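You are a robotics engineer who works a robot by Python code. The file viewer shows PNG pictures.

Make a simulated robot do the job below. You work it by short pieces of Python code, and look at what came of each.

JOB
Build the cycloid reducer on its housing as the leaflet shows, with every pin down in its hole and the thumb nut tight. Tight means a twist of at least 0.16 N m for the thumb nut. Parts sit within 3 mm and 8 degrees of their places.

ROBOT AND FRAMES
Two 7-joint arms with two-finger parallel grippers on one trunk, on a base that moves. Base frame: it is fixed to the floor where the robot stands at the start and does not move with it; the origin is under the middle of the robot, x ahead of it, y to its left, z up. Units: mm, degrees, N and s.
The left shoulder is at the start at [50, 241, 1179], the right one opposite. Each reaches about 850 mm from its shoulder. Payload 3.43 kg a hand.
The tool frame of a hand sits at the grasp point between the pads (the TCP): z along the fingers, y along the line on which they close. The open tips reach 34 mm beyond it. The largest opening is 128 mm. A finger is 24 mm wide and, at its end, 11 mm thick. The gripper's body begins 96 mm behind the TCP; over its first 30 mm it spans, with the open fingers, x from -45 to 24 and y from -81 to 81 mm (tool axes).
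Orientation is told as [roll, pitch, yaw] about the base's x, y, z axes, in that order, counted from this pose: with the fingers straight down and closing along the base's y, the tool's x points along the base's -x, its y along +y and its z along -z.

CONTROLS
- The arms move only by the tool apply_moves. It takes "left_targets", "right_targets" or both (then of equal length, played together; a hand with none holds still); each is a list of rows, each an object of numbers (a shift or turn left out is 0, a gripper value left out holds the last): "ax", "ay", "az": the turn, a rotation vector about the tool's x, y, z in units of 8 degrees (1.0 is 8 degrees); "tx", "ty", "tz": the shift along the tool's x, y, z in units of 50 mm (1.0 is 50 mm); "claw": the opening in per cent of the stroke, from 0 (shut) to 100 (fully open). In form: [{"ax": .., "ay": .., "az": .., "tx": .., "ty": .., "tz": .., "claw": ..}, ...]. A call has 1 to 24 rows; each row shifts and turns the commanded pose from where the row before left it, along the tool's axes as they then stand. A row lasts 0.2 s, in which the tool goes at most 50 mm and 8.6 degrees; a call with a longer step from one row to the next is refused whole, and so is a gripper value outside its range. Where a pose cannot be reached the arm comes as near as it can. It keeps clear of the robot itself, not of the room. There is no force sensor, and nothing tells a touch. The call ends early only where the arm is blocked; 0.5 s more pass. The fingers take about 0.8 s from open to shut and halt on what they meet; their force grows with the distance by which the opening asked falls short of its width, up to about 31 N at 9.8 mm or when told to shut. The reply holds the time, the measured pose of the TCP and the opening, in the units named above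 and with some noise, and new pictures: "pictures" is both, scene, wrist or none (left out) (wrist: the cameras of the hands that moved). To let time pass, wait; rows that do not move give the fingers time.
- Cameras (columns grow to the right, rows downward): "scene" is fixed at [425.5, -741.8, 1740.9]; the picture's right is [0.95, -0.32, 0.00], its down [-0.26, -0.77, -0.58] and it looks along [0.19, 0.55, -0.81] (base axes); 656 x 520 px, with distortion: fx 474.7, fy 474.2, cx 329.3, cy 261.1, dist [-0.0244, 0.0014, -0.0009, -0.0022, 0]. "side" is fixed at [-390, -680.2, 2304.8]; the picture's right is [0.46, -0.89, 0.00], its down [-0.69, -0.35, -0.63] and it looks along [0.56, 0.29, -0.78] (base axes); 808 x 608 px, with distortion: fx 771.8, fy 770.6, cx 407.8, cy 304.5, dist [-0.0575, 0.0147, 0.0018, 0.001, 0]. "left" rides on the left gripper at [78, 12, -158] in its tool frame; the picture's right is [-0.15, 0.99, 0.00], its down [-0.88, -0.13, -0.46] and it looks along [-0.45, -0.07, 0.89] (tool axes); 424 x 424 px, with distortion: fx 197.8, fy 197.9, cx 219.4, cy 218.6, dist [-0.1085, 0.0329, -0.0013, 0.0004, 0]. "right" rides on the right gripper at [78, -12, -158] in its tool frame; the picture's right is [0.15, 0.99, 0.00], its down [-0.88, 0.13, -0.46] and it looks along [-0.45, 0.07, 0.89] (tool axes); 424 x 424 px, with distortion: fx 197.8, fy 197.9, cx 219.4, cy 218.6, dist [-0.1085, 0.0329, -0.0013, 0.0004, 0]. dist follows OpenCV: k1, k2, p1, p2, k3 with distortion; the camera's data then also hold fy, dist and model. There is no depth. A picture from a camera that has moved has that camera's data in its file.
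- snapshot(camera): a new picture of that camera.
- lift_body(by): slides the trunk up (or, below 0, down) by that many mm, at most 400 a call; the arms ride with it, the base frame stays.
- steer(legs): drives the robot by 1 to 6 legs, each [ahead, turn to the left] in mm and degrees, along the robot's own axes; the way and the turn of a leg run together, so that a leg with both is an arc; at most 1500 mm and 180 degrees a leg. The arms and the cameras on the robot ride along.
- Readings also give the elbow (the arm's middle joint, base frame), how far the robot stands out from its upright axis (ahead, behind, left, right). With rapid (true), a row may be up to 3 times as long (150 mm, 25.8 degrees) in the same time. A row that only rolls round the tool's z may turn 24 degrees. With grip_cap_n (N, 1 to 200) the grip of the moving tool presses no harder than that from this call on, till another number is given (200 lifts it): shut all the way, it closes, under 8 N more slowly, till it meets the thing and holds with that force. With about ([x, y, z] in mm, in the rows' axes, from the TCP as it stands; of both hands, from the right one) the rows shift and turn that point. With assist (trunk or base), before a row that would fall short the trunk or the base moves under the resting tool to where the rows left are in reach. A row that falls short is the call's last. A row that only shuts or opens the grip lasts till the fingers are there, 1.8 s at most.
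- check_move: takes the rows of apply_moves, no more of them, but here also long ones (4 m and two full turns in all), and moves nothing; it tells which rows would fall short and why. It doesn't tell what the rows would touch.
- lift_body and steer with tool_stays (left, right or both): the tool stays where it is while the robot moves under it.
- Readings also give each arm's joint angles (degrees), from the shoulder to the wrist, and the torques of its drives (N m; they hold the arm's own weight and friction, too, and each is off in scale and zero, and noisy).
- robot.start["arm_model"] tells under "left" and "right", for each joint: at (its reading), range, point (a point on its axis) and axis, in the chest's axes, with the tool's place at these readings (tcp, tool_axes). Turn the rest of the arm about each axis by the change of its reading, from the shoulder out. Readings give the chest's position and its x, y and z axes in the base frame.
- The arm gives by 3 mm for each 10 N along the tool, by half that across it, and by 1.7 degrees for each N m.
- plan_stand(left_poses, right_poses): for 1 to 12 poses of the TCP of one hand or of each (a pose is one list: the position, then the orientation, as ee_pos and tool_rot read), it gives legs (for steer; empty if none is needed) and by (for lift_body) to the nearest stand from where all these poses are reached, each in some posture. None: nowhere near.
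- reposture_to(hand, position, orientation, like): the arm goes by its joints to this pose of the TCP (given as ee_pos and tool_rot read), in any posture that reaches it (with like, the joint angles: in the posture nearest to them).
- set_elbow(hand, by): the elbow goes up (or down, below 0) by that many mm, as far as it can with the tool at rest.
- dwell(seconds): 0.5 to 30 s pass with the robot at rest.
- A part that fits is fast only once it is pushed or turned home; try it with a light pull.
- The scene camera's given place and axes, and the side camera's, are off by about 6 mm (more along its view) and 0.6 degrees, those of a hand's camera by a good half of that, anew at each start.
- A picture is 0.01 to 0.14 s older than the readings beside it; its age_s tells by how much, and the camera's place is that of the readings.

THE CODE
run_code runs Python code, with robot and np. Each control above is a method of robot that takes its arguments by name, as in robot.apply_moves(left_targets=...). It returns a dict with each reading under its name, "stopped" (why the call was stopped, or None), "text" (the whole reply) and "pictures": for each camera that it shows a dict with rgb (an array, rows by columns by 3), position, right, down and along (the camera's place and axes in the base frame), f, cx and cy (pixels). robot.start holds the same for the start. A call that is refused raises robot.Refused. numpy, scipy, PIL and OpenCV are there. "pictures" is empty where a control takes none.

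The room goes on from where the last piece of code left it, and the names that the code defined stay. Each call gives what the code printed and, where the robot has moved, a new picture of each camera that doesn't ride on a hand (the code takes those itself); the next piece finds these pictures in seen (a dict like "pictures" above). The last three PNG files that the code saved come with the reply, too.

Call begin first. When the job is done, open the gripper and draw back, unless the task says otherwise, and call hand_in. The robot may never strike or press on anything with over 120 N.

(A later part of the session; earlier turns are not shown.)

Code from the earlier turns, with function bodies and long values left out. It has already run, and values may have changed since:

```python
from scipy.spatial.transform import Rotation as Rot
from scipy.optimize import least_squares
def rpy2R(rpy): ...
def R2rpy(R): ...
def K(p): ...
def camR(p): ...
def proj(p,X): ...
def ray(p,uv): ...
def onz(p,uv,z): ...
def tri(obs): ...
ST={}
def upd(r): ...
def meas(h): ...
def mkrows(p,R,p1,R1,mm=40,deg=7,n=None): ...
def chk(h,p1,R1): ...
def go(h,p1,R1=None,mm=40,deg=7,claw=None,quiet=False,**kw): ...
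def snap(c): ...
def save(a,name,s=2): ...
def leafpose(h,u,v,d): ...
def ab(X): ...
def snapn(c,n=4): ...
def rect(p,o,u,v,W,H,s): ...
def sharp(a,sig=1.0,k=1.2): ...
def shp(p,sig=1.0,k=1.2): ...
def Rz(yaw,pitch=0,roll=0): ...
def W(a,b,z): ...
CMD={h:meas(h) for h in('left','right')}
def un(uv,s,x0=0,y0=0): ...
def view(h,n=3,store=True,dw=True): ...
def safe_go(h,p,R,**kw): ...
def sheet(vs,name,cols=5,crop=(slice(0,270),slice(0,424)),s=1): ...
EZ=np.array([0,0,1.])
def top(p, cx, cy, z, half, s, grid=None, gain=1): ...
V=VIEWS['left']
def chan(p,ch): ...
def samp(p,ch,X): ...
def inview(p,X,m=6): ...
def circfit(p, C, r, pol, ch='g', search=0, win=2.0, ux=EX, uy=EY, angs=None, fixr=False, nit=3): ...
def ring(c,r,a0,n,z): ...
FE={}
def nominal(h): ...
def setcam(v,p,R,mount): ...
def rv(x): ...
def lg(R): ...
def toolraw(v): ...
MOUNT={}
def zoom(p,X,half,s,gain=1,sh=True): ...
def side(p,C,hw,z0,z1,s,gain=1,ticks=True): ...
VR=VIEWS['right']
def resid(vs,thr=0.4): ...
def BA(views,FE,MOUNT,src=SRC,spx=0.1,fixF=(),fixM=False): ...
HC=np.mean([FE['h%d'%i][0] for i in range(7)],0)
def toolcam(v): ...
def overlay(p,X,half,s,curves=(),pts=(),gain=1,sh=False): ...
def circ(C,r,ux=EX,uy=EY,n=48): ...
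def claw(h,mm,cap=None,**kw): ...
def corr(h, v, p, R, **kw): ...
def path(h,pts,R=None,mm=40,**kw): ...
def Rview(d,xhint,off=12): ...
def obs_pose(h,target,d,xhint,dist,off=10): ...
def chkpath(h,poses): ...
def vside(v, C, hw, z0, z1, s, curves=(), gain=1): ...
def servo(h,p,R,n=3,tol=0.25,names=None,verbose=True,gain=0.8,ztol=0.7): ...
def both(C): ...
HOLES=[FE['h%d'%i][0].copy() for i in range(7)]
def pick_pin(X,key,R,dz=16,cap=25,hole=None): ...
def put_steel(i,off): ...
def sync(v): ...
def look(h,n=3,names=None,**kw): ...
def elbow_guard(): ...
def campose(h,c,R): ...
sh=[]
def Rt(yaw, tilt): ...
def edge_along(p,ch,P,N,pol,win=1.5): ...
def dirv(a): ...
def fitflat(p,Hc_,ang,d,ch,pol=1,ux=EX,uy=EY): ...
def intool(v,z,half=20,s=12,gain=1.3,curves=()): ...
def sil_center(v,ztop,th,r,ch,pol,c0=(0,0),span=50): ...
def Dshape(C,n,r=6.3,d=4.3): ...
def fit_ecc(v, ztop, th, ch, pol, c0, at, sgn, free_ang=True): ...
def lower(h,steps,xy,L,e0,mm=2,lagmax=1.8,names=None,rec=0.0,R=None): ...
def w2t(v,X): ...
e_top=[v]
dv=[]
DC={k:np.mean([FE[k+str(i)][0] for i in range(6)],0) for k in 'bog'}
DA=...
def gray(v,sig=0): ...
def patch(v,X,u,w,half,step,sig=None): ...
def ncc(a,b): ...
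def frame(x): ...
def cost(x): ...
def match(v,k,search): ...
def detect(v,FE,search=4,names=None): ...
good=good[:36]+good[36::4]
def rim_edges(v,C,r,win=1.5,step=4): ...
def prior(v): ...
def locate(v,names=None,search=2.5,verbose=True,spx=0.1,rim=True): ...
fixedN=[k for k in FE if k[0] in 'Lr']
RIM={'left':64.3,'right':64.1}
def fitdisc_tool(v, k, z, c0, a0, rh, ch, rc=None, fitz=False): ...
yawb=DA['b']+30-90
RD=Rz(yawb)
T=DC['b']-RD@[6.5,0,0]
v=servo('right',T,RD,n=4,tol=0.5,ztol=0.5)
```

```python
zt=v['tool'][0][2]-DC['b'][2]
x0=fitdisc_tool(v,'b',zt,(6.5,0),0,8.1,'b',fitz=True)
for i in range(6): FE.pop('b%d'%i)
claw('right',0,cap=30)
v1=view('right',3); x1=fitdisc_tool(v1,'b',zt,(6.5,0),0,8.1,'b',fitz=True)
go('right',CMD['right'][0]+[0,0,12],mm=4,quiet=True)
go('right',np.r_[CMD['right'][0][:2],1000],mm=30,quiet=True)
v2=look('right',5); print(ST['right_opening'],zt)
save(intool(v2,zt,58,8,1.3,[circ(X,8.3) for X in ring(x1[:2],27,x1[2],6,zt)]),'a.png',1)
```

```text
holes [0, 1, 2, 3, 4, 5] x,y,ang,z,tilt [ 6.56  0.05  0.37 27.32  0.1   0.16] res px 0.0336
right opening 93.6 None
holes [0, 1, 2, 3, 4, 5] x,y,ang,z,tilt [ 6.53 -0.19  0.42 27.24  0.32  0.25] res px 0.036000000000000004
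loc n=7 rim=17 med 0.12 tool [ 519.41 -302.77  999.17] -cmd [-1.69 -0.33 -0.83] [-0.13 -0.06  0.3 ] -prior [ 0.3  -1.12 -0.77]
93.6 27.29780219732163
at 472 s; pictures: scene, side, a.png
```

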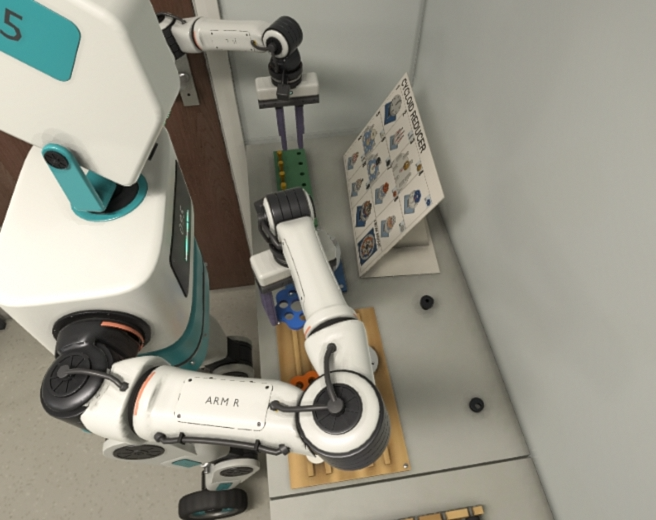

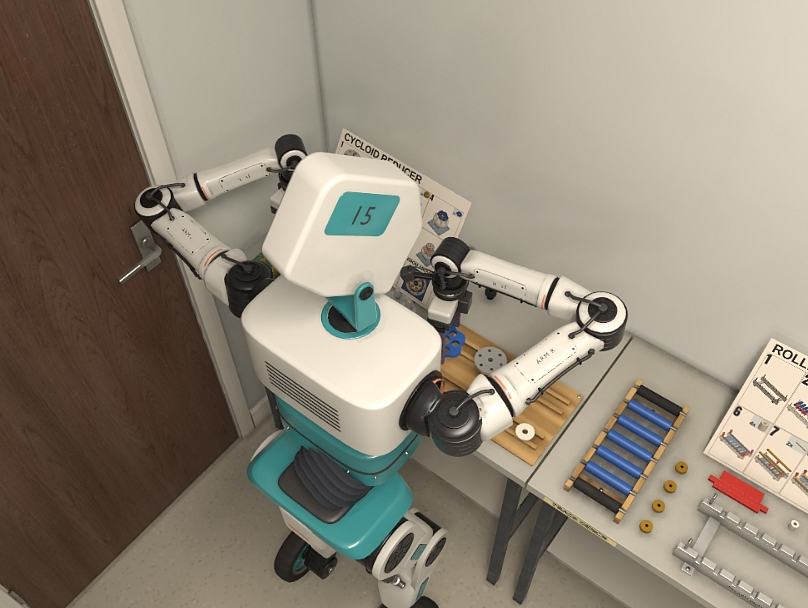

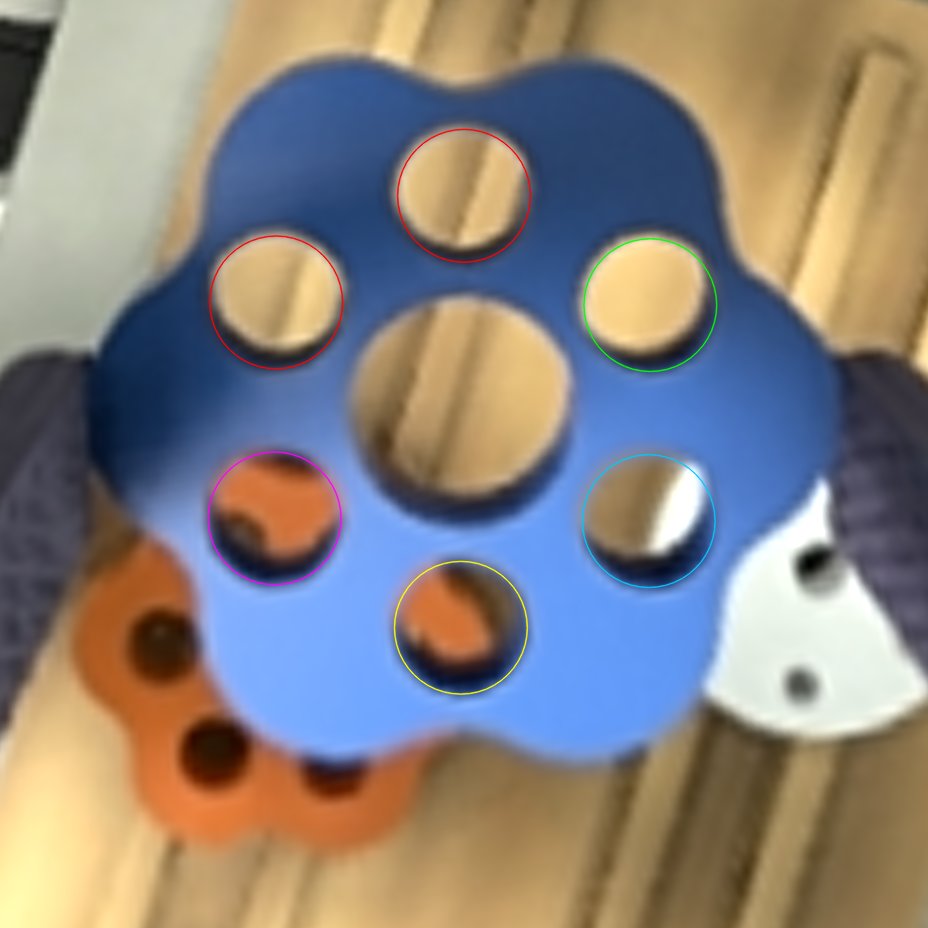

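```python
HA=np.degrees(np.angle(np.sum([np.exp(7j*np.arctan2(*(X-HC)[1::-1])) for X in HOLES])))/7; PHI0=HA-2*360/7; print(HA,PHI0)
def wang(R,at): n=R@dirv(at); return np.degrees(np.arctan2(n[1],n[0]))
def wrap(a,m=360): return (a+m/2)%m-m/2
def servo(h,p,R,n=3,tol=0.25,names=None,verbose=True,gain=0.55,ztol=0.8,rtol=0.25):
    p=np.array(p,float)
    for i in range(n+1):
        v=look(h,2,names,verbose=False); e=v['tool'][0]-p; er=lg(v['tool'][1]@R.T)
        done=np.linalg.norm(e[:2])<tol and abs(e[2])<ztol and np.abs(er).max()<rtol
        if verbose and (done or i==n or verbose>1): print(' servo it%d n=%d rim=%d'%(i,len(v['obs']),v.get('nrim',0)),'err',e,er,'tool-cmd',v['tool'][0]-v['cmd'][0])
        if i==n or done: break
        g=1 if np.linalg.norm(e)>1.2 else gain
        go(h,CMD[h][0]-e*g,rv(-er*0.6*(np.abs(er)>0.15))@CMD[h][1],quiet=True)
    return v
RDp=Rz(PHI0); RDp=rv([0,0,wrap(PHI0-wang(RDp,180+x1[2]))])@RDp
ctr=HC+4*dirv(PHI0); xy=(ctr-RDp@[x1[0],x1[1],0])[:2]; L=zt+8
assert safe_go('right',np.r_[xy,1000],RDp,quiet=True)
v=sync(look('right')); go('right',np.r_[xy,930+L],mm=15,quiet=True)
v=servo('right',np.r_[xy,928+L],RDp,n=3,tol=0.6); print(list(v['obs']))
go('right',CMD['right'][0]-[0,0,20],mm=6,quiet=True)
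v=servo('right',np.r_[xy,906.5+L],RDp,n=8,tol=0.3); print(list(v['obs'])); e0=v['tool'][0]-v['cmd'][0]
pins=[circ(np.r_[X[:2],903.6],6) for X in HOLES]
save(overlay(v,np.r_[HC[:2],905],85,6,pins),'a.png',1)
```

```text
2.2741737067770975 -100.58296915036577
loc n=14 rim=57 med 0.16 tool [ 596.34 -129.83 1000.11] -cmd [-1.46 -1.37  0.11] [ 0.06 -0.21 -0.2 ] -prior [-0.74 -0.68  0.11]
 servo it3 n=14 rim=45 err [0.47 0.07 0.27] [ 0.07 -0.17 -0.18] tool-cmd [ 0.64  0.33 -0.57]
['p0', 'r0', 'r1', 'L0', 'L1', 'L2', 'L3', 'L4', 'L5', 'L6', 'L7', 'L9', 'L13', 'L14']
 servo it8 n=12 rim=50 err [-0.02 -0.78  0.78] [0.24 0.07 0.15] tool-cmd [ 0.51 -0.17  0.  ]
['r0', 'L0', 'L1', 'L2', 'L3', 'L4', 'L5', 'L6', 'L7', 'L9', 'L13', 'L14']
at 488 s; pictures: scene, side, a.png
```

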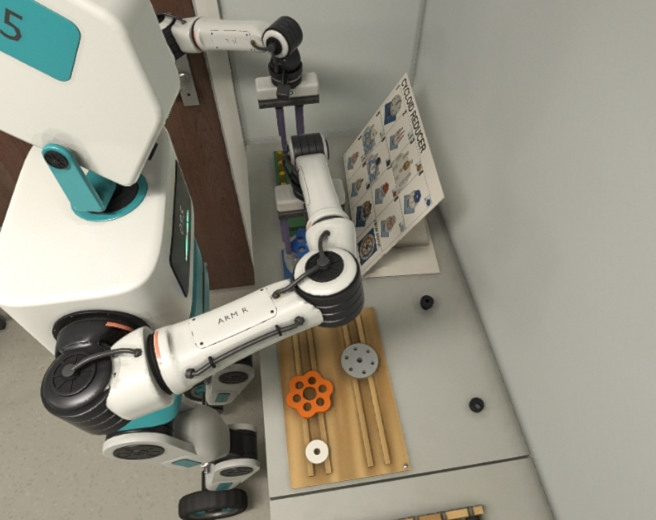

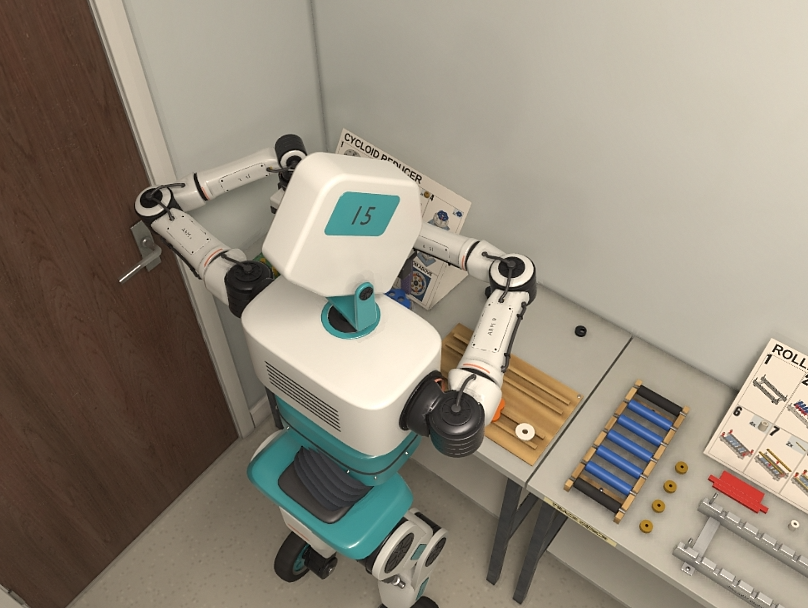

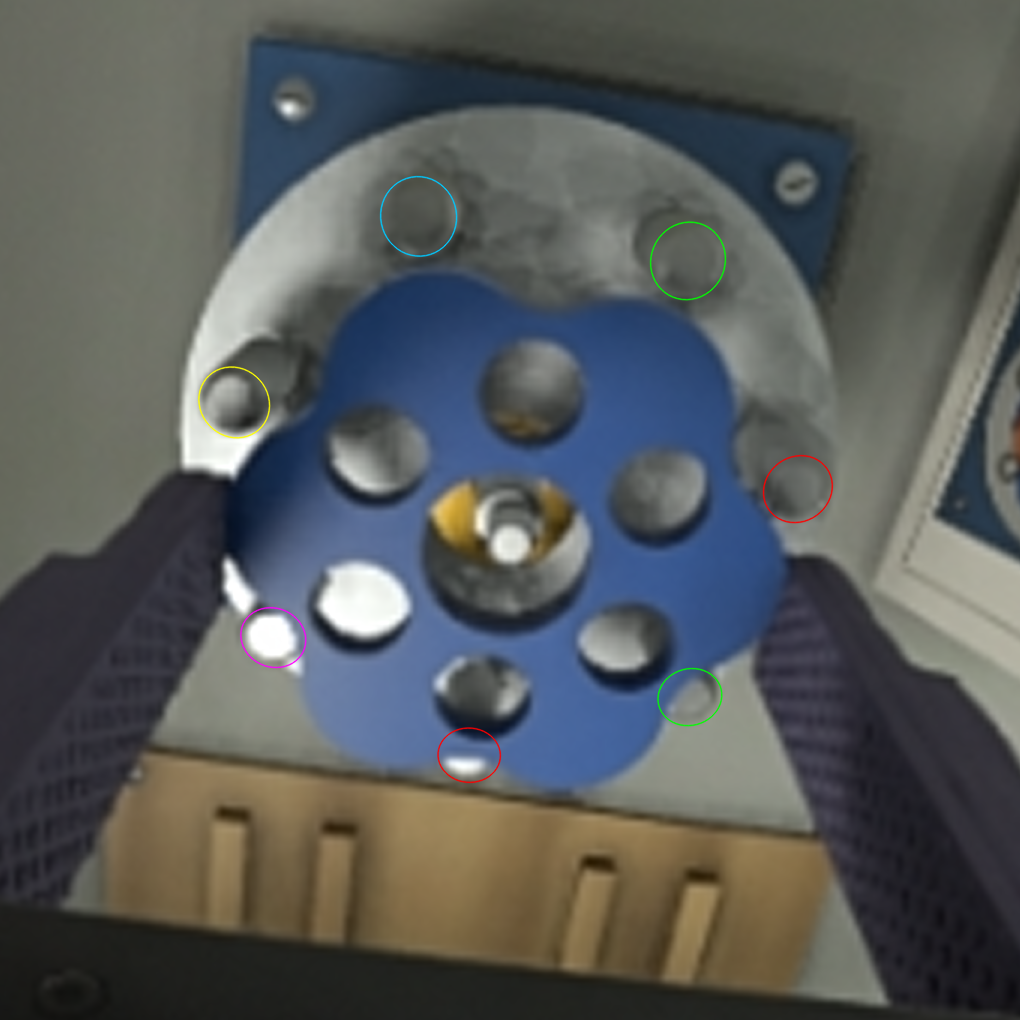

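```python
v=servo('right',np.r_[xy,906+L],RDp,n=8,tol=0.35,rtol=0.32,verbose=2); e0=v['tool'][0]-v['cmd'][0]
v,lag=lower('right',[3,2,3,4],xy,L,e0,R=RDp)
save(overlay(v,np.r_[HC[:2],905],85,6,pins),'a.png',1)
```

```text
servo it0 n=12 rim=49 err [-0.03 -0.77  1.26] [0.24 0.07 0.15] tool-cmd [ 0.5  -0.16 -0.02]
 servo it1 n=12 rim=46 err [0.36 0.19 0.08] [0.28 0.12 0.16] tool-cmd [0.85 0.03 0.06]
 servo it2 n=12 rim=49 err [-0.08  0.45 -0.78] [-0.24  0.27 -0.34] tool-cmd [ 0.61  0.39 -0.76]
 servo it3 n=12 rim=47 err [ 0.03  0.35 -0.46] [-0.03 -0.18 -0.  ] tool-cmd [ 0.68  0.54 -0.87]
 servo it4 n=12 rim=46 err [0.   0.4  0.47] [-0.08 -0.2   0.01] tool-cmd [ 0.67  0.78 -0.19]
 servo it5 n=12 rim=46 err [0.01 0.36 0.42] [-0.08 -0.2   0.  ] tool-cmd [0.68 0.97 0.02]
 servo it6 n=12 rim=45 err [ 0.33  0.17 -1.49] [ 0.14  0.28 -0.  ] tool-cmd [ 1.    0.97 -1.66]
 servo it7 n=12 rim=47 err [0.14 0.26 1.57] [-0.07 -0.17 -0.02] tool-cmd [ 1.14  1.24 -0.09]
 servo it8 n=12 rim=45 err [-0.2  -0.67 -0.74] [-0.05 -0.17 -0.02] tool-cmd [ 0.93  0.57 -0.83]
  n=12 bottom z 902.3 lag 0.0 xy err [-0.09 -0.67] rot [-0.07 -0.17 -0.  ] open 93.6
  n=12 bottom z 900.0 lag -0.3 xy err [-0.09 -0.72] rot [ 0.01 -0.16 -0.01] open 93.6
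  n=12 bottom z 897.5 lag 0.3 xy err [-0.08 -0.66] rot [-0.01 -0.18 -0.01] open 93.6
  n=12 bottom z 893.3 lag 0.1 xy err [-0.74 -0.41] rot [-0.07 -0.25 -0.01] open 93.6
at 501 s; pictures: scene, side, a.png
```

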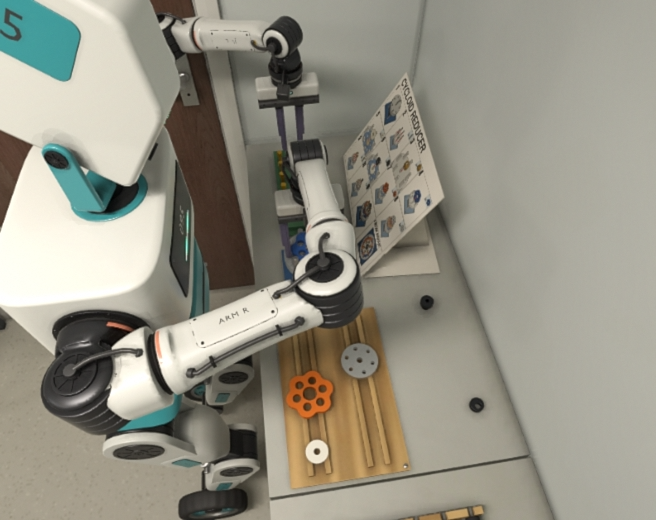

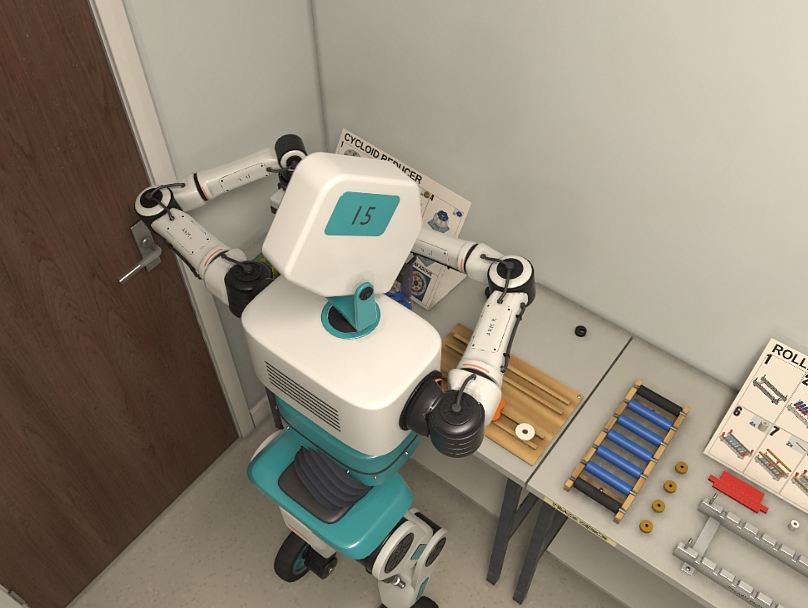

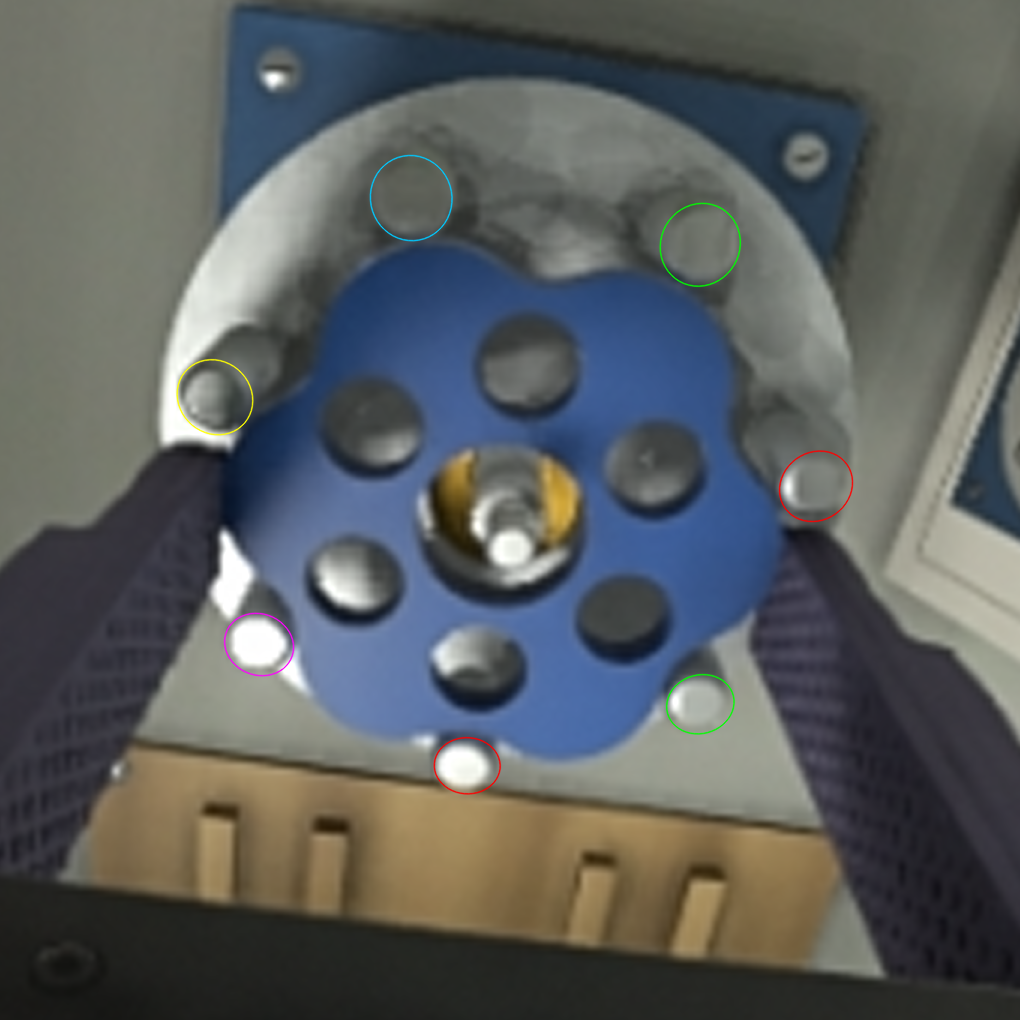

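```python
def lower(h,steps,xy,L,e0,mm=2,lagmax=1.8,names=None,rec=0.5,R=None,v=None):
    for dz in steps:
        d=np.zeros(2) if v is None else np.clip(-(v['tool'][0][:2]-xy)*rec,-0.6,0.6)
        go(h,CMD[h][0]+np.r_[d,-dz],mm=mm,quiet=True); v=look(h,2,names,verbose=False)
        lag=(v['tool'][0]-v['cmd'][0]-e0)[2]
        print('  n=%d bottom z %.1f lag %.1f'%(len(v['obs']),v['tool'][0][2]-L,lag),'xy err',v['tool'][0][:2]-xy,'rot',lg(v['tool'][1]@(v['cmd'][1] if R is None else R).T),'open',ST[h+'_opening'])
        if lag>lagmax: print('  RESISTS'); return v,lag
    return v,lag
v,lag=lower('right',[3,3,3,3,3,2,2],xy,L,e0,R=RDp,v=v,lagmax=1.4)
x2=fitdisc_tool(v,'b',zt,x1[:2],x1[2],8.1,'b',fitz=True)
save(overlay(v,np.r_[HC[:2],890],85,6,pins),'a.png',1)
```

```text
n=11 bottom z 891.1 lag 0.9 xy err [-0.53 -0.56] rot [-0.06 -0.15 -0.02] open 93.6
  n=11 bottom z 887.7 lag 0.4 xy err [-0.57 -0.6 ] rot [-0.04 -0.15 -0.02] open 93.6
  n=11 bottom z 884.9 lag 0.6 xy err [0.4  0.03] rot [-0.02 -0.13 -0.01] open 93.6
  n=11 bottom z 881.4 lag 0.2 xy err [-0.38  0.44] rot [-0.07 -0.17 -0.03] open 93.6
  n=11 bottom z 878.5 lag 0.2 xy err [0.47 0.12] rot [-0.03 -0.19 -0.02] open 93.6
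  n=11 bottom z 877.3 lag 1.1 xy err [-0.6   0.45] rot [-0.06 -0.2   0.  ] open 93.6
  n=11 bottom z 877.3 lag 3.0 xy err [-0.58  0.48] rot [-0.09 -0.16  0.02] open 93.6
  RESISTS
Traceback (most recent call last):
  File "code59", line 11, in <module>
    x2=fitdisc_tool(v,'b',zt,x1[:2],x1[2],8.1,'b',fitz=True)
  File "code55", line 13, in fitdisc_tool
    s=least_squares(f,[c0[0],c0[1],a0,z,0,0],loss='soft_l1'); print('holes',ids,'x,y,ang,z,tilt',s.x,'res px',np.abs(s.fun[:-3]).mean().round(2)*0.08)
  File "code55", line 12, in f
    return np.r_[(proj(c,P)-pts).ravel()/0.08,(x[3]-z)/(2 if fitz else 0.3),x[4:]/(3 if fitz else 0.3)]
                  ~~~~~~~~~^~~~
ValueError: operands could not be broadcast together with shapes (0,2) (0,)
at 510 s; pictures: scene, side
```

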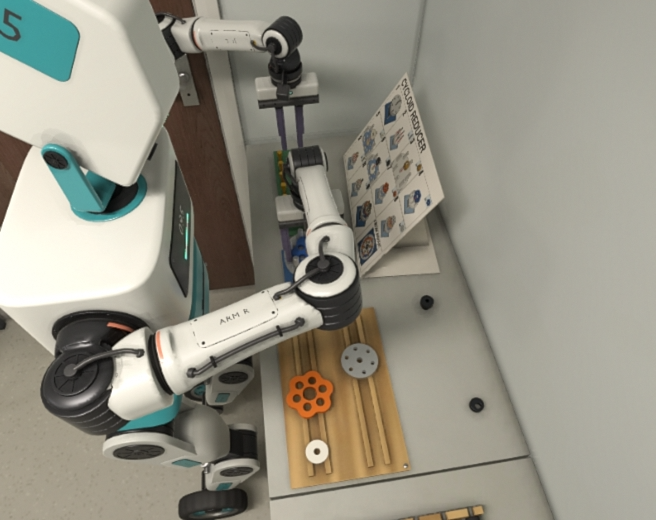

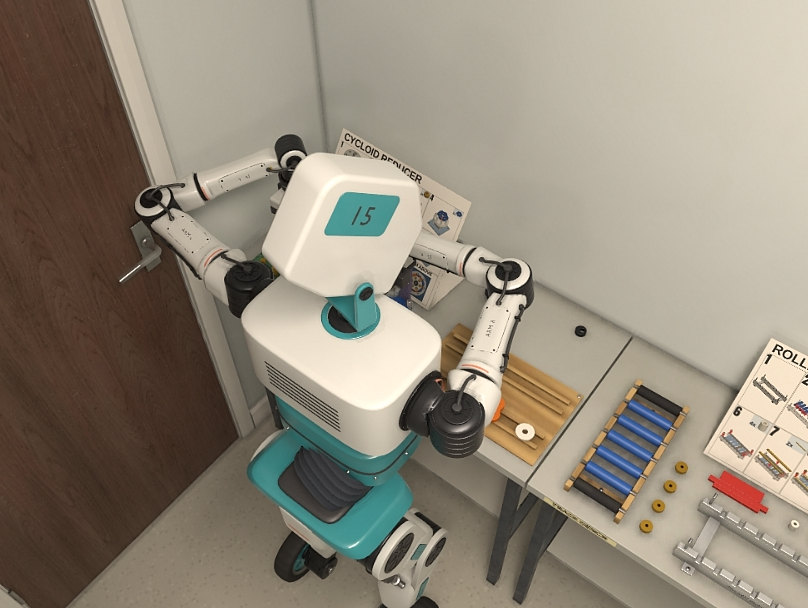

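```python
go('right',CMD['right'][0]+[0,0,2.5],quiet=True)
claw('right',103)
path('right',[(CMD['right'][0]+[0,0,34],6),np.r_[CMD['right'][0][:2],975]])
va=sync(look('right',4))
assert safe_go('right',W(600,-130,960),Rz(-70),quiet=True); vb=look('right',4)
assert safe_go('right',W(620,-120,970),Rz(-10),quiet=True); vc=look('right',4)
def disc_curve(c,a_lobe,z,R=50,e=4,rp=6.4):
    t=np.linspace(0,2*np.pi,241); x=R*np.cos(t)+e*np.cos(7*t); y=R*np.sin(t)+e*np.sin(7*t)
    dx=-R*np.sin(t)-7*e*np.sin(7*t); dy=R*np.cos(t)+7*e*np.cos(7*t); n=np.hypot(dx,dy)
    P=np.c_[x-rp*dy/n,y+rp*dx/n,0*t]@rv([0,0,a_lobe]).T
    return P+[c[0],c[1],z]
cv_=[disc_curve(ctr,PHI0+30,885),circ(np.r_[ctr[:2],885],14)]+[circ(X,8.3) for X in ring(ctr,27,PHI0,6,885)]
sheet([overlay(q,np.r_[HC[:2],890],62,5,cv_+pins,gain=1.3) for q in (va,vb,vc)],'a.png',3)
```

```text
right opening 102.7 None
loc n=14 rim=73 med 0.17 tool [ 599.15 -128.74  975.1 ] -cmd [1.51 0.69 0.1 ] [ 0.08 -0.26  0.09] -prior [-0.08 -0.88 -0.71]
loc n=13 rim=50 med 0.10 tool [ 567.23 -231.35  958.88] -cmd [-1.08  0.86 -1.12] [ 0.12 -0.23  0.16] -prior [-0.17 -0.13 -0.19]
loc n=14 rim=24 med 0.05 tool [ 589.65 -225.65  968.93] -cmd [-0.1   0.19 -1.07] [ 0.03 -0.05 -0.1 ] -prior [-0.32  0.46 -0.73]
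at 518 s; pictures: scene, side, a.png
```

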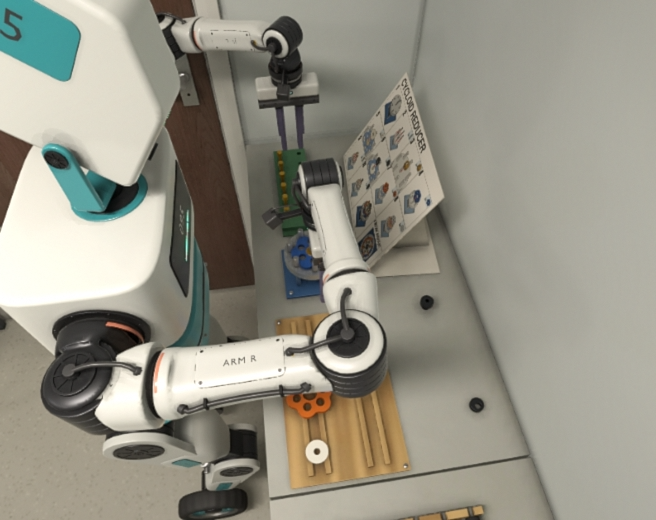

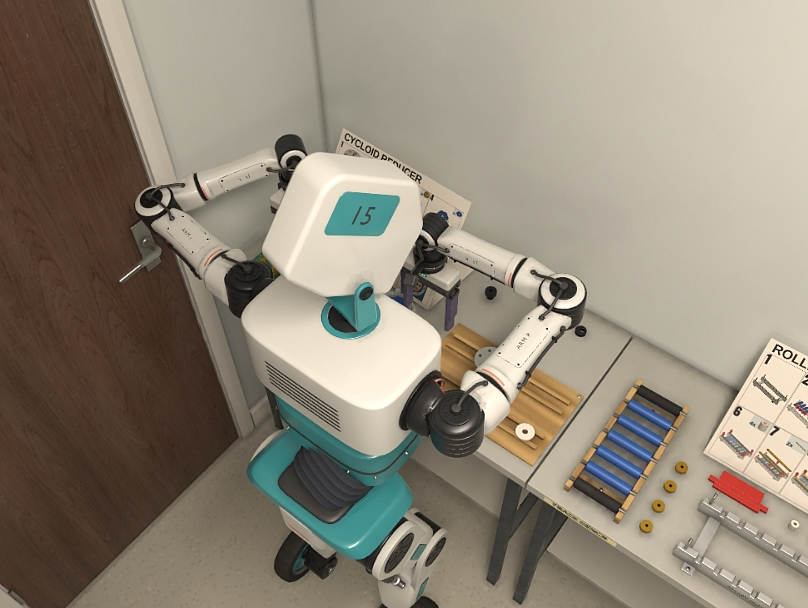

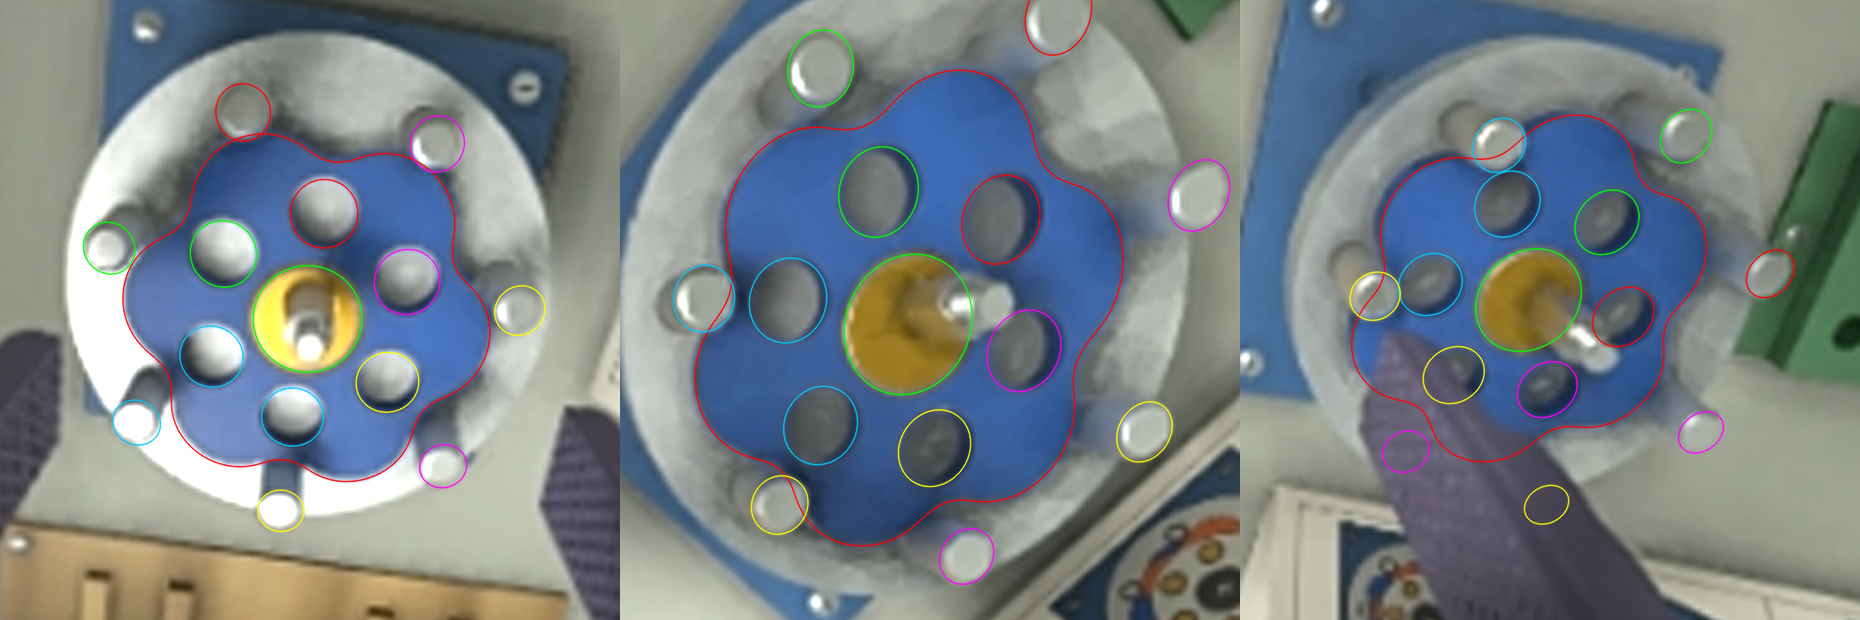

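```python
ob=[];obh=[]
W0=np.array([479,-514,816.])
for v in [VR[0],VR[1],VR[4],VR[14],dv[1],dv[2],V[2]]:
    if not inview(v,W0,25)[0]: continue
    f=circfit(v,W0,21.5,-1,'bl',4); h=circfit(v,f['C'],6.3,1,'bl',1.5)
    print(f['C'],round(f['r'],2),round(f['rms'],2),h and (h['C']-f['C'],round(h['r'],2),round(h['rms'],2))); ob.append((v,proj(v,f['C'])[0])); obh.append((v,proj(v,h['C'])[0]))
print(tri(ob)); print(tri(obh)); WC=tri(obh)[0]
sheet([top(dv[2],*WC,35,8,10),vside(dv[1],WC,35,785,855,8),vside(VR[1],WC,35,785,855,8)],'a.png',3)
```

```text
[ 479.   -517.95  816.  ] 21.17 0.16 (array([ 0.04, -0.01,  0.  ]), np.float64(5.94), np.float64(0.12))
[ 479.13 -517.85  816.  ] 21.14 0.17 (array([-0.2 , -0.03,  0.  ]), np.float64(5.95), np.float64(0.18))
[ 479.07 -517.73  816.  ] 21.23 0.22 (array([-0.06, -0.25,  0.  ]), np.float64(5.87), np.float64(0.15))
[ 479.15 -517.83  816.  ] 21.09 0.14 (array([-0.16, -0.04,  0.  ]), np.float64(6.08), np.float64(0.14))
[ 479.06 -517.83  816.  ] 21.03 0.16 (array([-0.  , -0.02,  0.  ]), np.float64(6.14), np.float64(0.13))
[ 478.99 -517.8   816.  ] 20.98 0.11 (array([-0.03, -0.07,  0.  ]), np.float64(6.1), np.float64(0.07))
[ 479.44 -517.69  816.  ] 21.34 0.34 (array([-0.32, -0.18,  0.  ]), np.float64(4.94), np.float64(0.15))
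(array([ 479.1 , -517.89,  815.86]), [array([0.1, 0.1]), array([ 0., -0.]), array([-0.,  0.]), array([-0., -0.]), array([0. , 0.1]), array([-0.1,  0.1]), array([-0.1, -0.1])])
(array([ 479.02, -517.89,  816.  ]), [array([ 0., -0.]), array([0. , 0.1]), array([0.1, 0. ]), array([-0.,  0.]), array([-0.1, -0. ]), array([-0. ,  0.1]), array([-0., -0.])])
at 518 s; pictures: a.png
```

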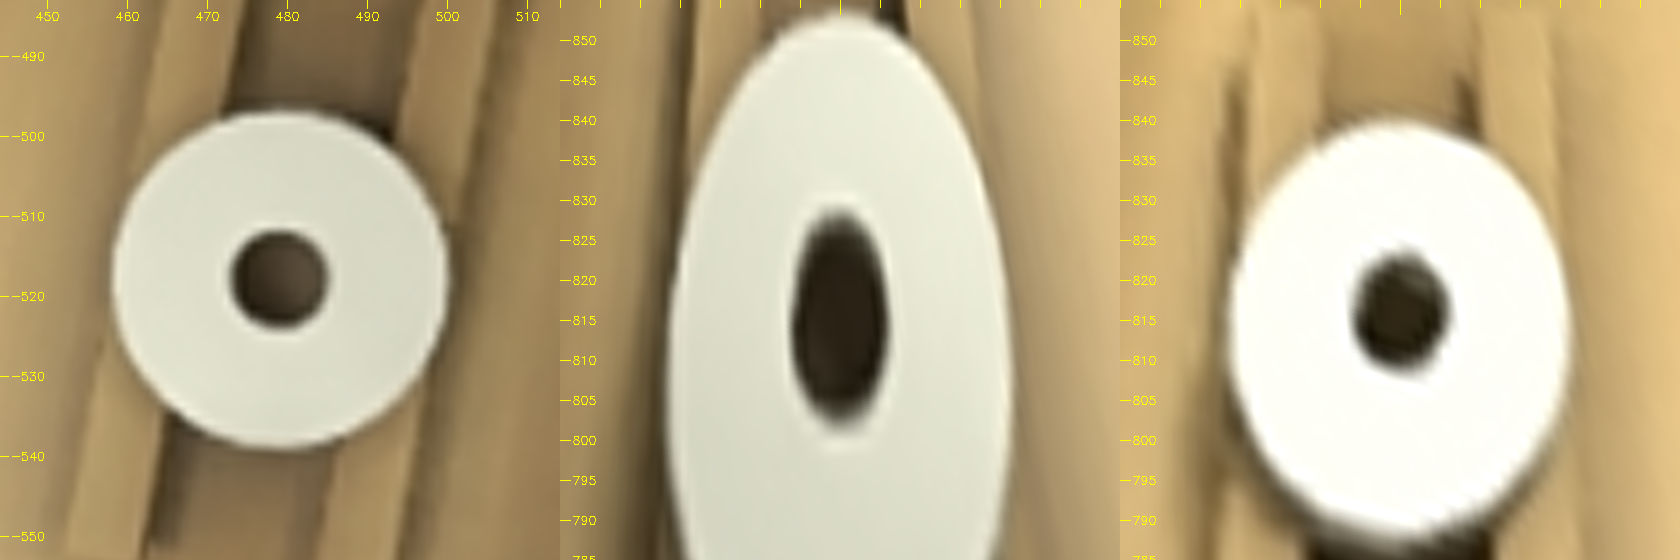

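```python
WC=np.array([479.05,-517.87,816.0]); FE['w']=[WC.copy(),6.1,1,'bl']; FE['w2']=[WC.copy(),21.0,-1,'bl']
claw('right',54,cap=200)
RW=Rz(-9)
assert safe_go('right',WC+[0,0,130],RW,quiet=True)
v=sync(look('right')); go('right',WC+[0,0,50],RW,quiet=True)
v=sync(look('right')); go('right',np.r_[WC[:2],851],RW,mm=5,quiet=True)
v=servo('right',np.r_[WC[:2],850],RW,n=3,tol=0.6,rtol=0.35); e0=v['tool'][0]-v['cmd'][0]; print(list(v['obs']))
v,lag=lower('right',[2.5,1.5,1,1,1],WC[:2],34,e0,R=RW,v=v,lagmax=1.0)
save(v['rgb'][100:280,130:310],'a.png',5)
```

```text
right opening 53.7 None
loc n=11 rim=0 med 0.08 tool [ 478.68 -517.01  946.02] -cmd [-0.37  0.86  0.02] [-0.02  0.1   0.01] -prior [ 0.24 -0.44 -0.32]
loc n=8 rim=0 med 0.10 tool [ 478.62 -517.54  865.99] -cmd [-0.43  0.33 -0.01] [0.03 0.08 0.05] -prior [-0.18 -0.13 -0.42]
 servo it0 n=8 rim=0 err [ 0.21 -0.43 -0.28] [-0.03  0.11  0.01] tool-cmd [ 0.21 -0.43 -1.28]
['o0', 'o1', 'o2', 'o3', 'o4', 'o5', 'w', 'w2']
  n=8 bottom z 814.2 lag 0.9 xy err [ 0.28 -0.45] rot [-0.01  0.07  0.03] open 53.7
  n=8 bottom z 812.6 lag 0.9 xy err [ 0.24 -0.43] rot [0.   0.12 0.01] open 53.7
  n=8 bottom z 812.3 lag 1.5 xy err [-0.42  0.04] rot [-0.08  0.06 -0.01] open 54.2
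  RESISTS
at 529 s; pictures: scene, side, a.png
```

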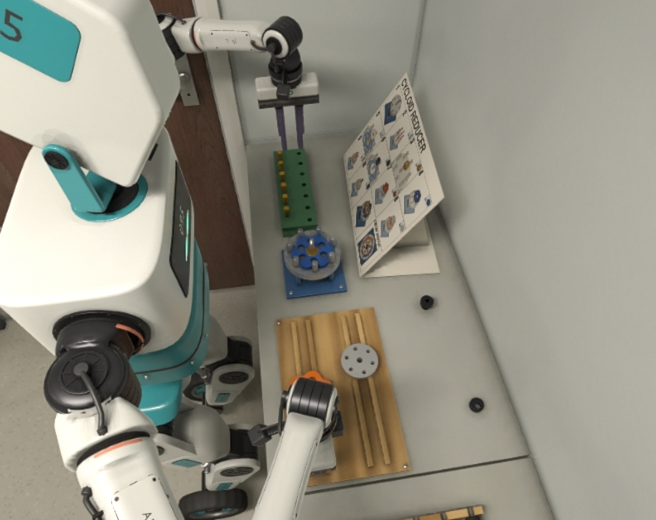

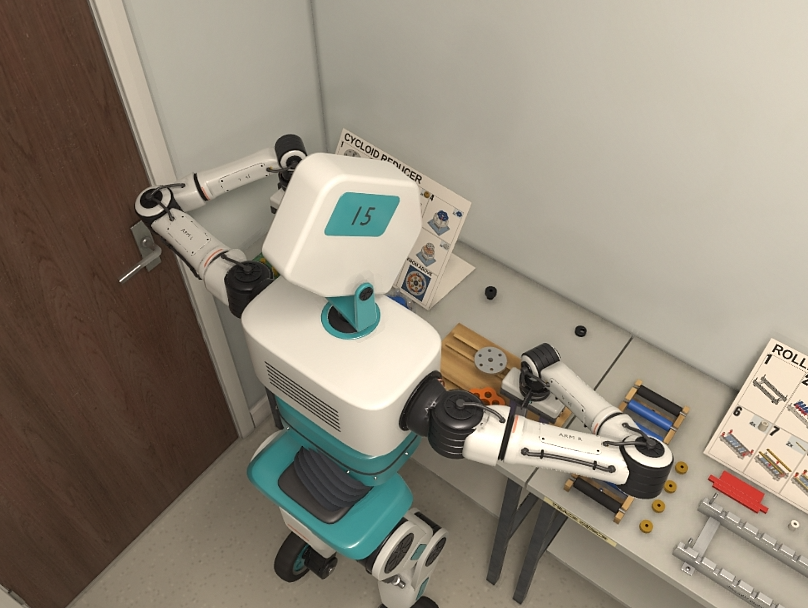

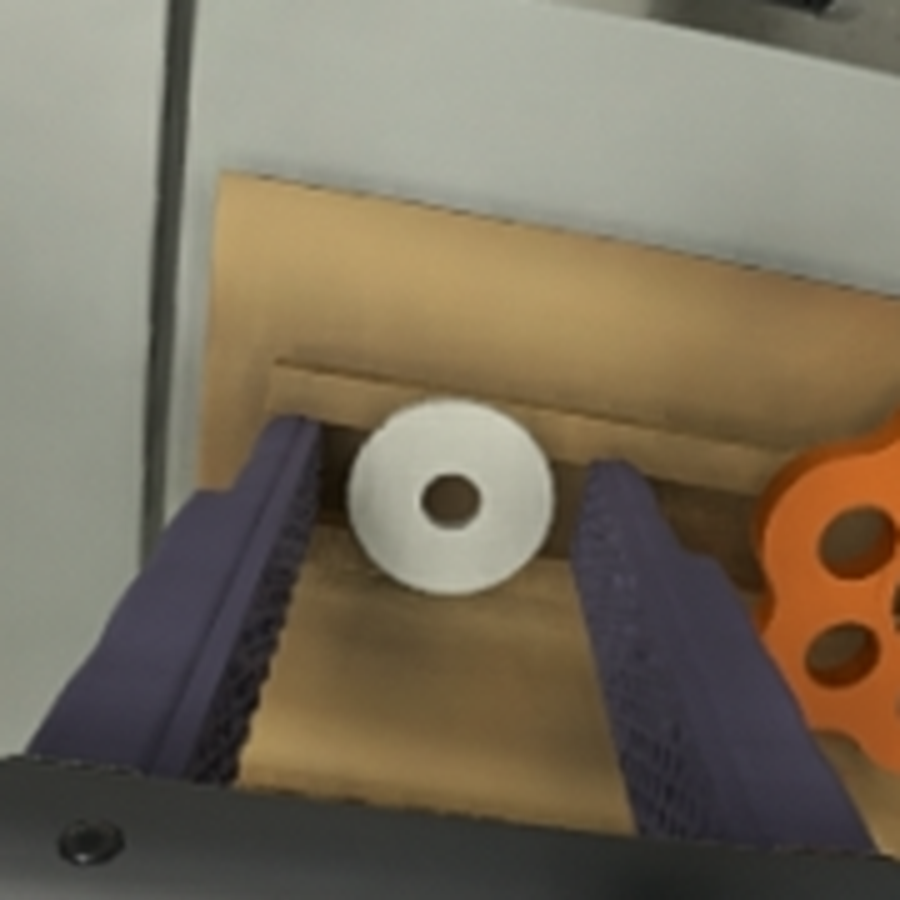

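```python
v,lag=lower('right',[1.5],WC[:2],34,e0,R=RW,v=v,lagmax=1.0); print(ST['right_joint torques'])
```

```text
n=8 bottom z 812.3 lag 3.0 xy err [-0.43  0.04] rot [-0.08  0.05 -0.01] open 54.2
  RESISTS
[6.91, 1.27, 4.39, 0.86, -0.01, -0.16, 0.03]
at 530 s; pictures: scene, side
```

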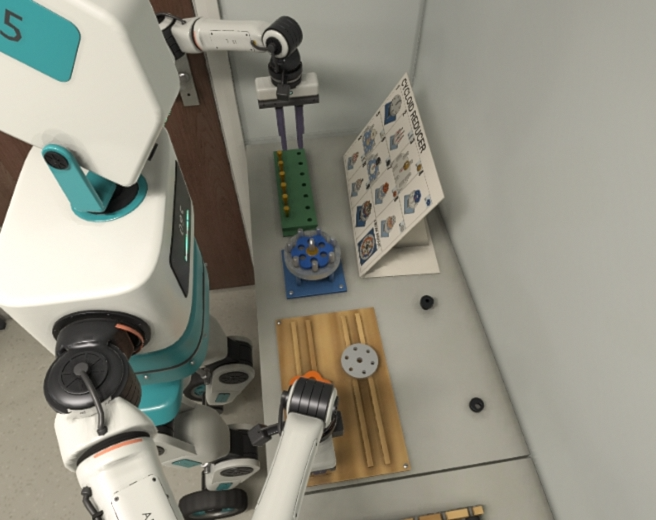

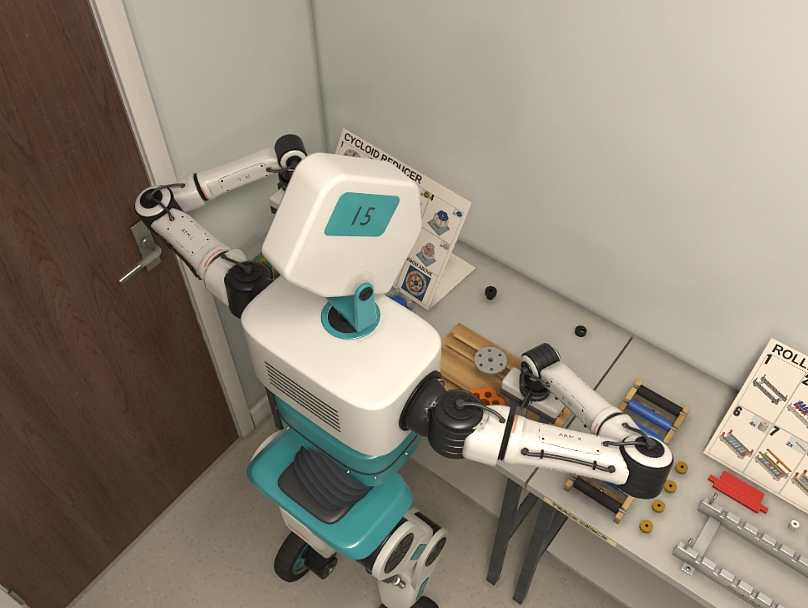

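```python
go('right',CMD['right'][0]+[0,0,2.4],quiet=True); v=look('right')
FE.pop('w');FE.pop('w2')
claw('right',0,cap=20)
def fit_round(v,z,c0,r,rh,ch,pol):
    c=toolcam(v); f=circfit(c,np.r_[c0,z],r,-pol,ch,2,angs=np.r_[-50:51:5,130:231:5]); h=circfit(c,np.r_[c0,z],rh,pol,ch,2)
    print('outer',f and (f['C'],round(f['r'],2),round(f['rms'],2)),'hole',h and (h['C'],round(h['r'],2),round(h['rms'],2))); return f,h
v1=look('right'); zt=v1['tool'][0][2]-816.0; f1,h1=fit_round(v1,zt,(0,0),21,6.1,'bl',1)
go('right',CMD['right'][0]+[0,0,10],mm=3,quiet=True)
v2=look('right'); f2,h2=fit_round(v2,zt,(0,0),21,6.1,'bl',1); print(ST['right_opening'],zt)
sheet([intool(q,zt,28,10,1.1,[circ(h1['C'],6.3),circ(h1['C'],21)]) for q in (v1,v2)],'a.png',2)
```

```text
loc n=8 rim=0 med 0.11 tool [ 478.83 -517.82  846.14] -cmd [-0.07 -0.59 -0.76] [-0.06  0.22 -0.01] -prior [-0.66 -0.49 -0.52]
right opening 41.0 None
loc n=6 rim=0 med 0.15 tool [ 479.67 -518.61  845.99] -cmd [ 0.78 -1.37 -0.91] [-0.17 -0.04 -0.08] -prior [-0.16  0.44 -0.78]
outer (array([ 0.76, -0.21, 29.99]), np.float64(21.15), np.float64(0.17)) hole (array([ 0.74, -0.24, 29.99]), np.float64(6.02), np.float64(0.31))
loc n=6 rim=0 med 0.07 tool [ 478.95 -518.29  854.83] -cmd [ 0.06 -1.05 -2.07] [-0.16 -0.03 -0.13] -prior [ 0.37 -0.75 -1.44]
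outer (array([ 0.92, -0.31, 29.99]), np.float64(21.24), np.float64(0.19)) hole (array([ 0.72, -0.19, 29.99]), np.float64(6.03), np.float64(0.33))
41.0 29.98590945022329
at 534 s; pictures: scene, side, a.png
```

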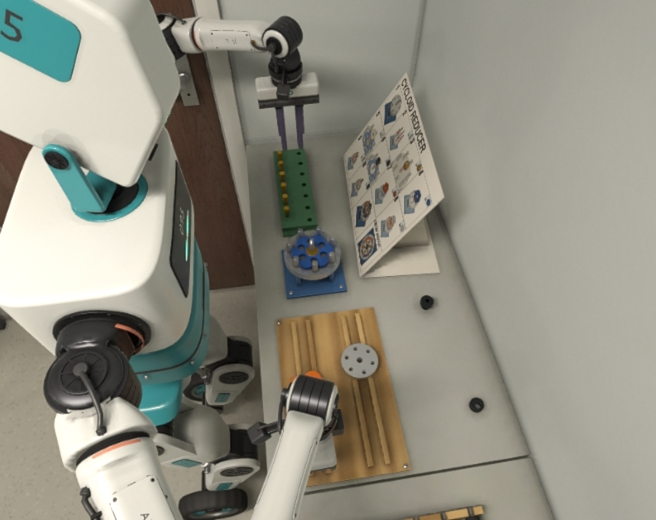

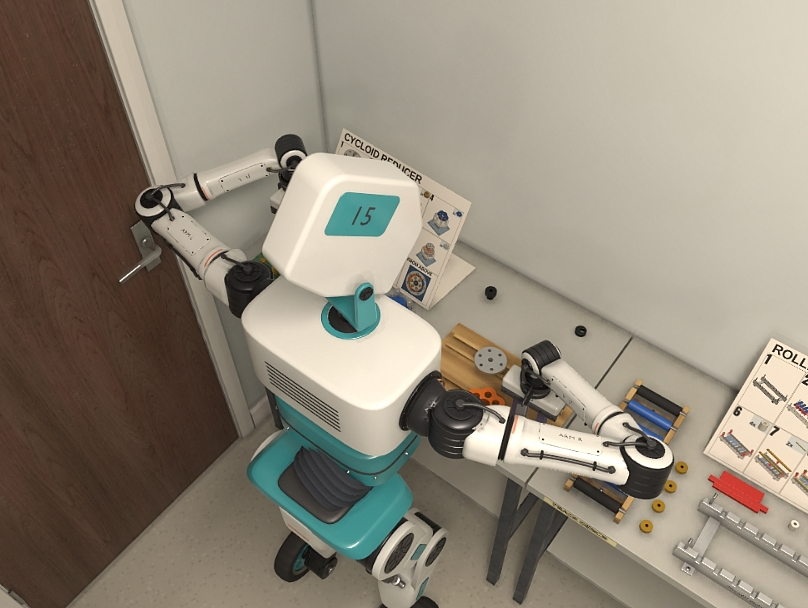

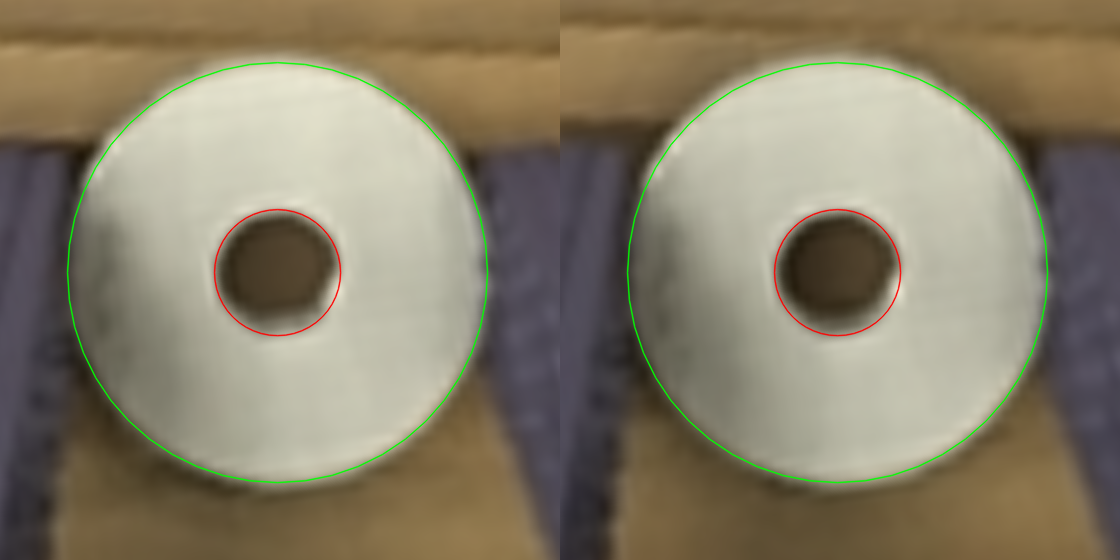

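```python
go('right',np.r_[CMD['right'][0][:2],995],mm=30,quiet=True)
RS=Rz(-45); L=34; xy=(HC-RS@[0.6,-0.2,0])[:2]
assert safe_go('right',np.r_[xy,995],RS,mm=30,quiet=True)
v=sync(look('right')); go('right',np.r_[xy,927+L],mm=10,quiet=True)
v=servo('right',np.r_[xy,926+L],RS,n=3,tol=0.6,rtol=0.35); e0=v['tool'][0]-v['cmd'][0]; print(ST['right_opening'])
ims=[intool(v,zt,28,10,1.1,[circ(h1['C'],6.3),circ(h1['C'],21)])]
v,lag=lower('right',[5,4,4],xy,L,e0,R=RS,v=v)
v=servo('right',np.r_[xy,912.7+L],RS,n=4,tol=0.4,rtol=0.4); e0=v['tool'][0]-v['cmd'][0]
v,lag=lower('right',[2,2,2,3],xy,L,e0,R=RS,v=v,rec=0.3)
ims.append(intool(v,zt,28,10,1.1,[circ(h1['C'],6.3),circ(h1['C'],21)])); sheet(ims,'a.png',2)
```

```text
loc n=20 rim=58 med 0.08 tool [ 599.97 -118.88  995.43] -cmd [-0.09 -0.52  0.43] [-0.08  0.07  0.17] -prior [ 0.2  -0.77 -0.89]
 servo it0 n=16 rim=57 err [0.21 0.03 0.71] [-0.1   0.09  0.19] tool-cmd [ 0.21  0.03 -0.29]
41.0
  n=16 bottom z 921.3 lag -0.4 xy err [-0.14 -0.9 ] rot [-0.1   0.11  0.18] open 41.0
  n=16 bottom z 917.5 lag -0.2 xy err [ 0.27 -0.61] rot [-0.11  0.07  0.18] open 41.0
  n=15 bottom z 913.8 lag 0.1 xy err [0.8  0.19] rot [-0.11  0.08  0.18] open 41.0
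 servo it4 n=14 rim=59 err [ 0.01 -0.66  0.56] [-0.11  0.06 -0.32] tool-cmd [-0.01 -1.79 -0.04]
  n=15 bottom z 910.9 lag -0.3 xy err [ 0.25 -0.01] rot [-0.11  0.05 -0.31] open 41.0
  n=15 bottom z 908.1 lag -1.2 xy err [0.3  0.01] rot [-0.11  0.09 -0.32] open 41.0
  n=14 bottom z 906.6 lag -0.7 xy err [0.23 0.03] rot [-0.1   0.07 -0.31] open 41.0
  n=13 bottom z 904.0 lag -0.2 xy err [0.12 0.78] rot [-0.18  0.14 -0.31] open 41.0
at 554 s; pictures: scene, side, a.png
```

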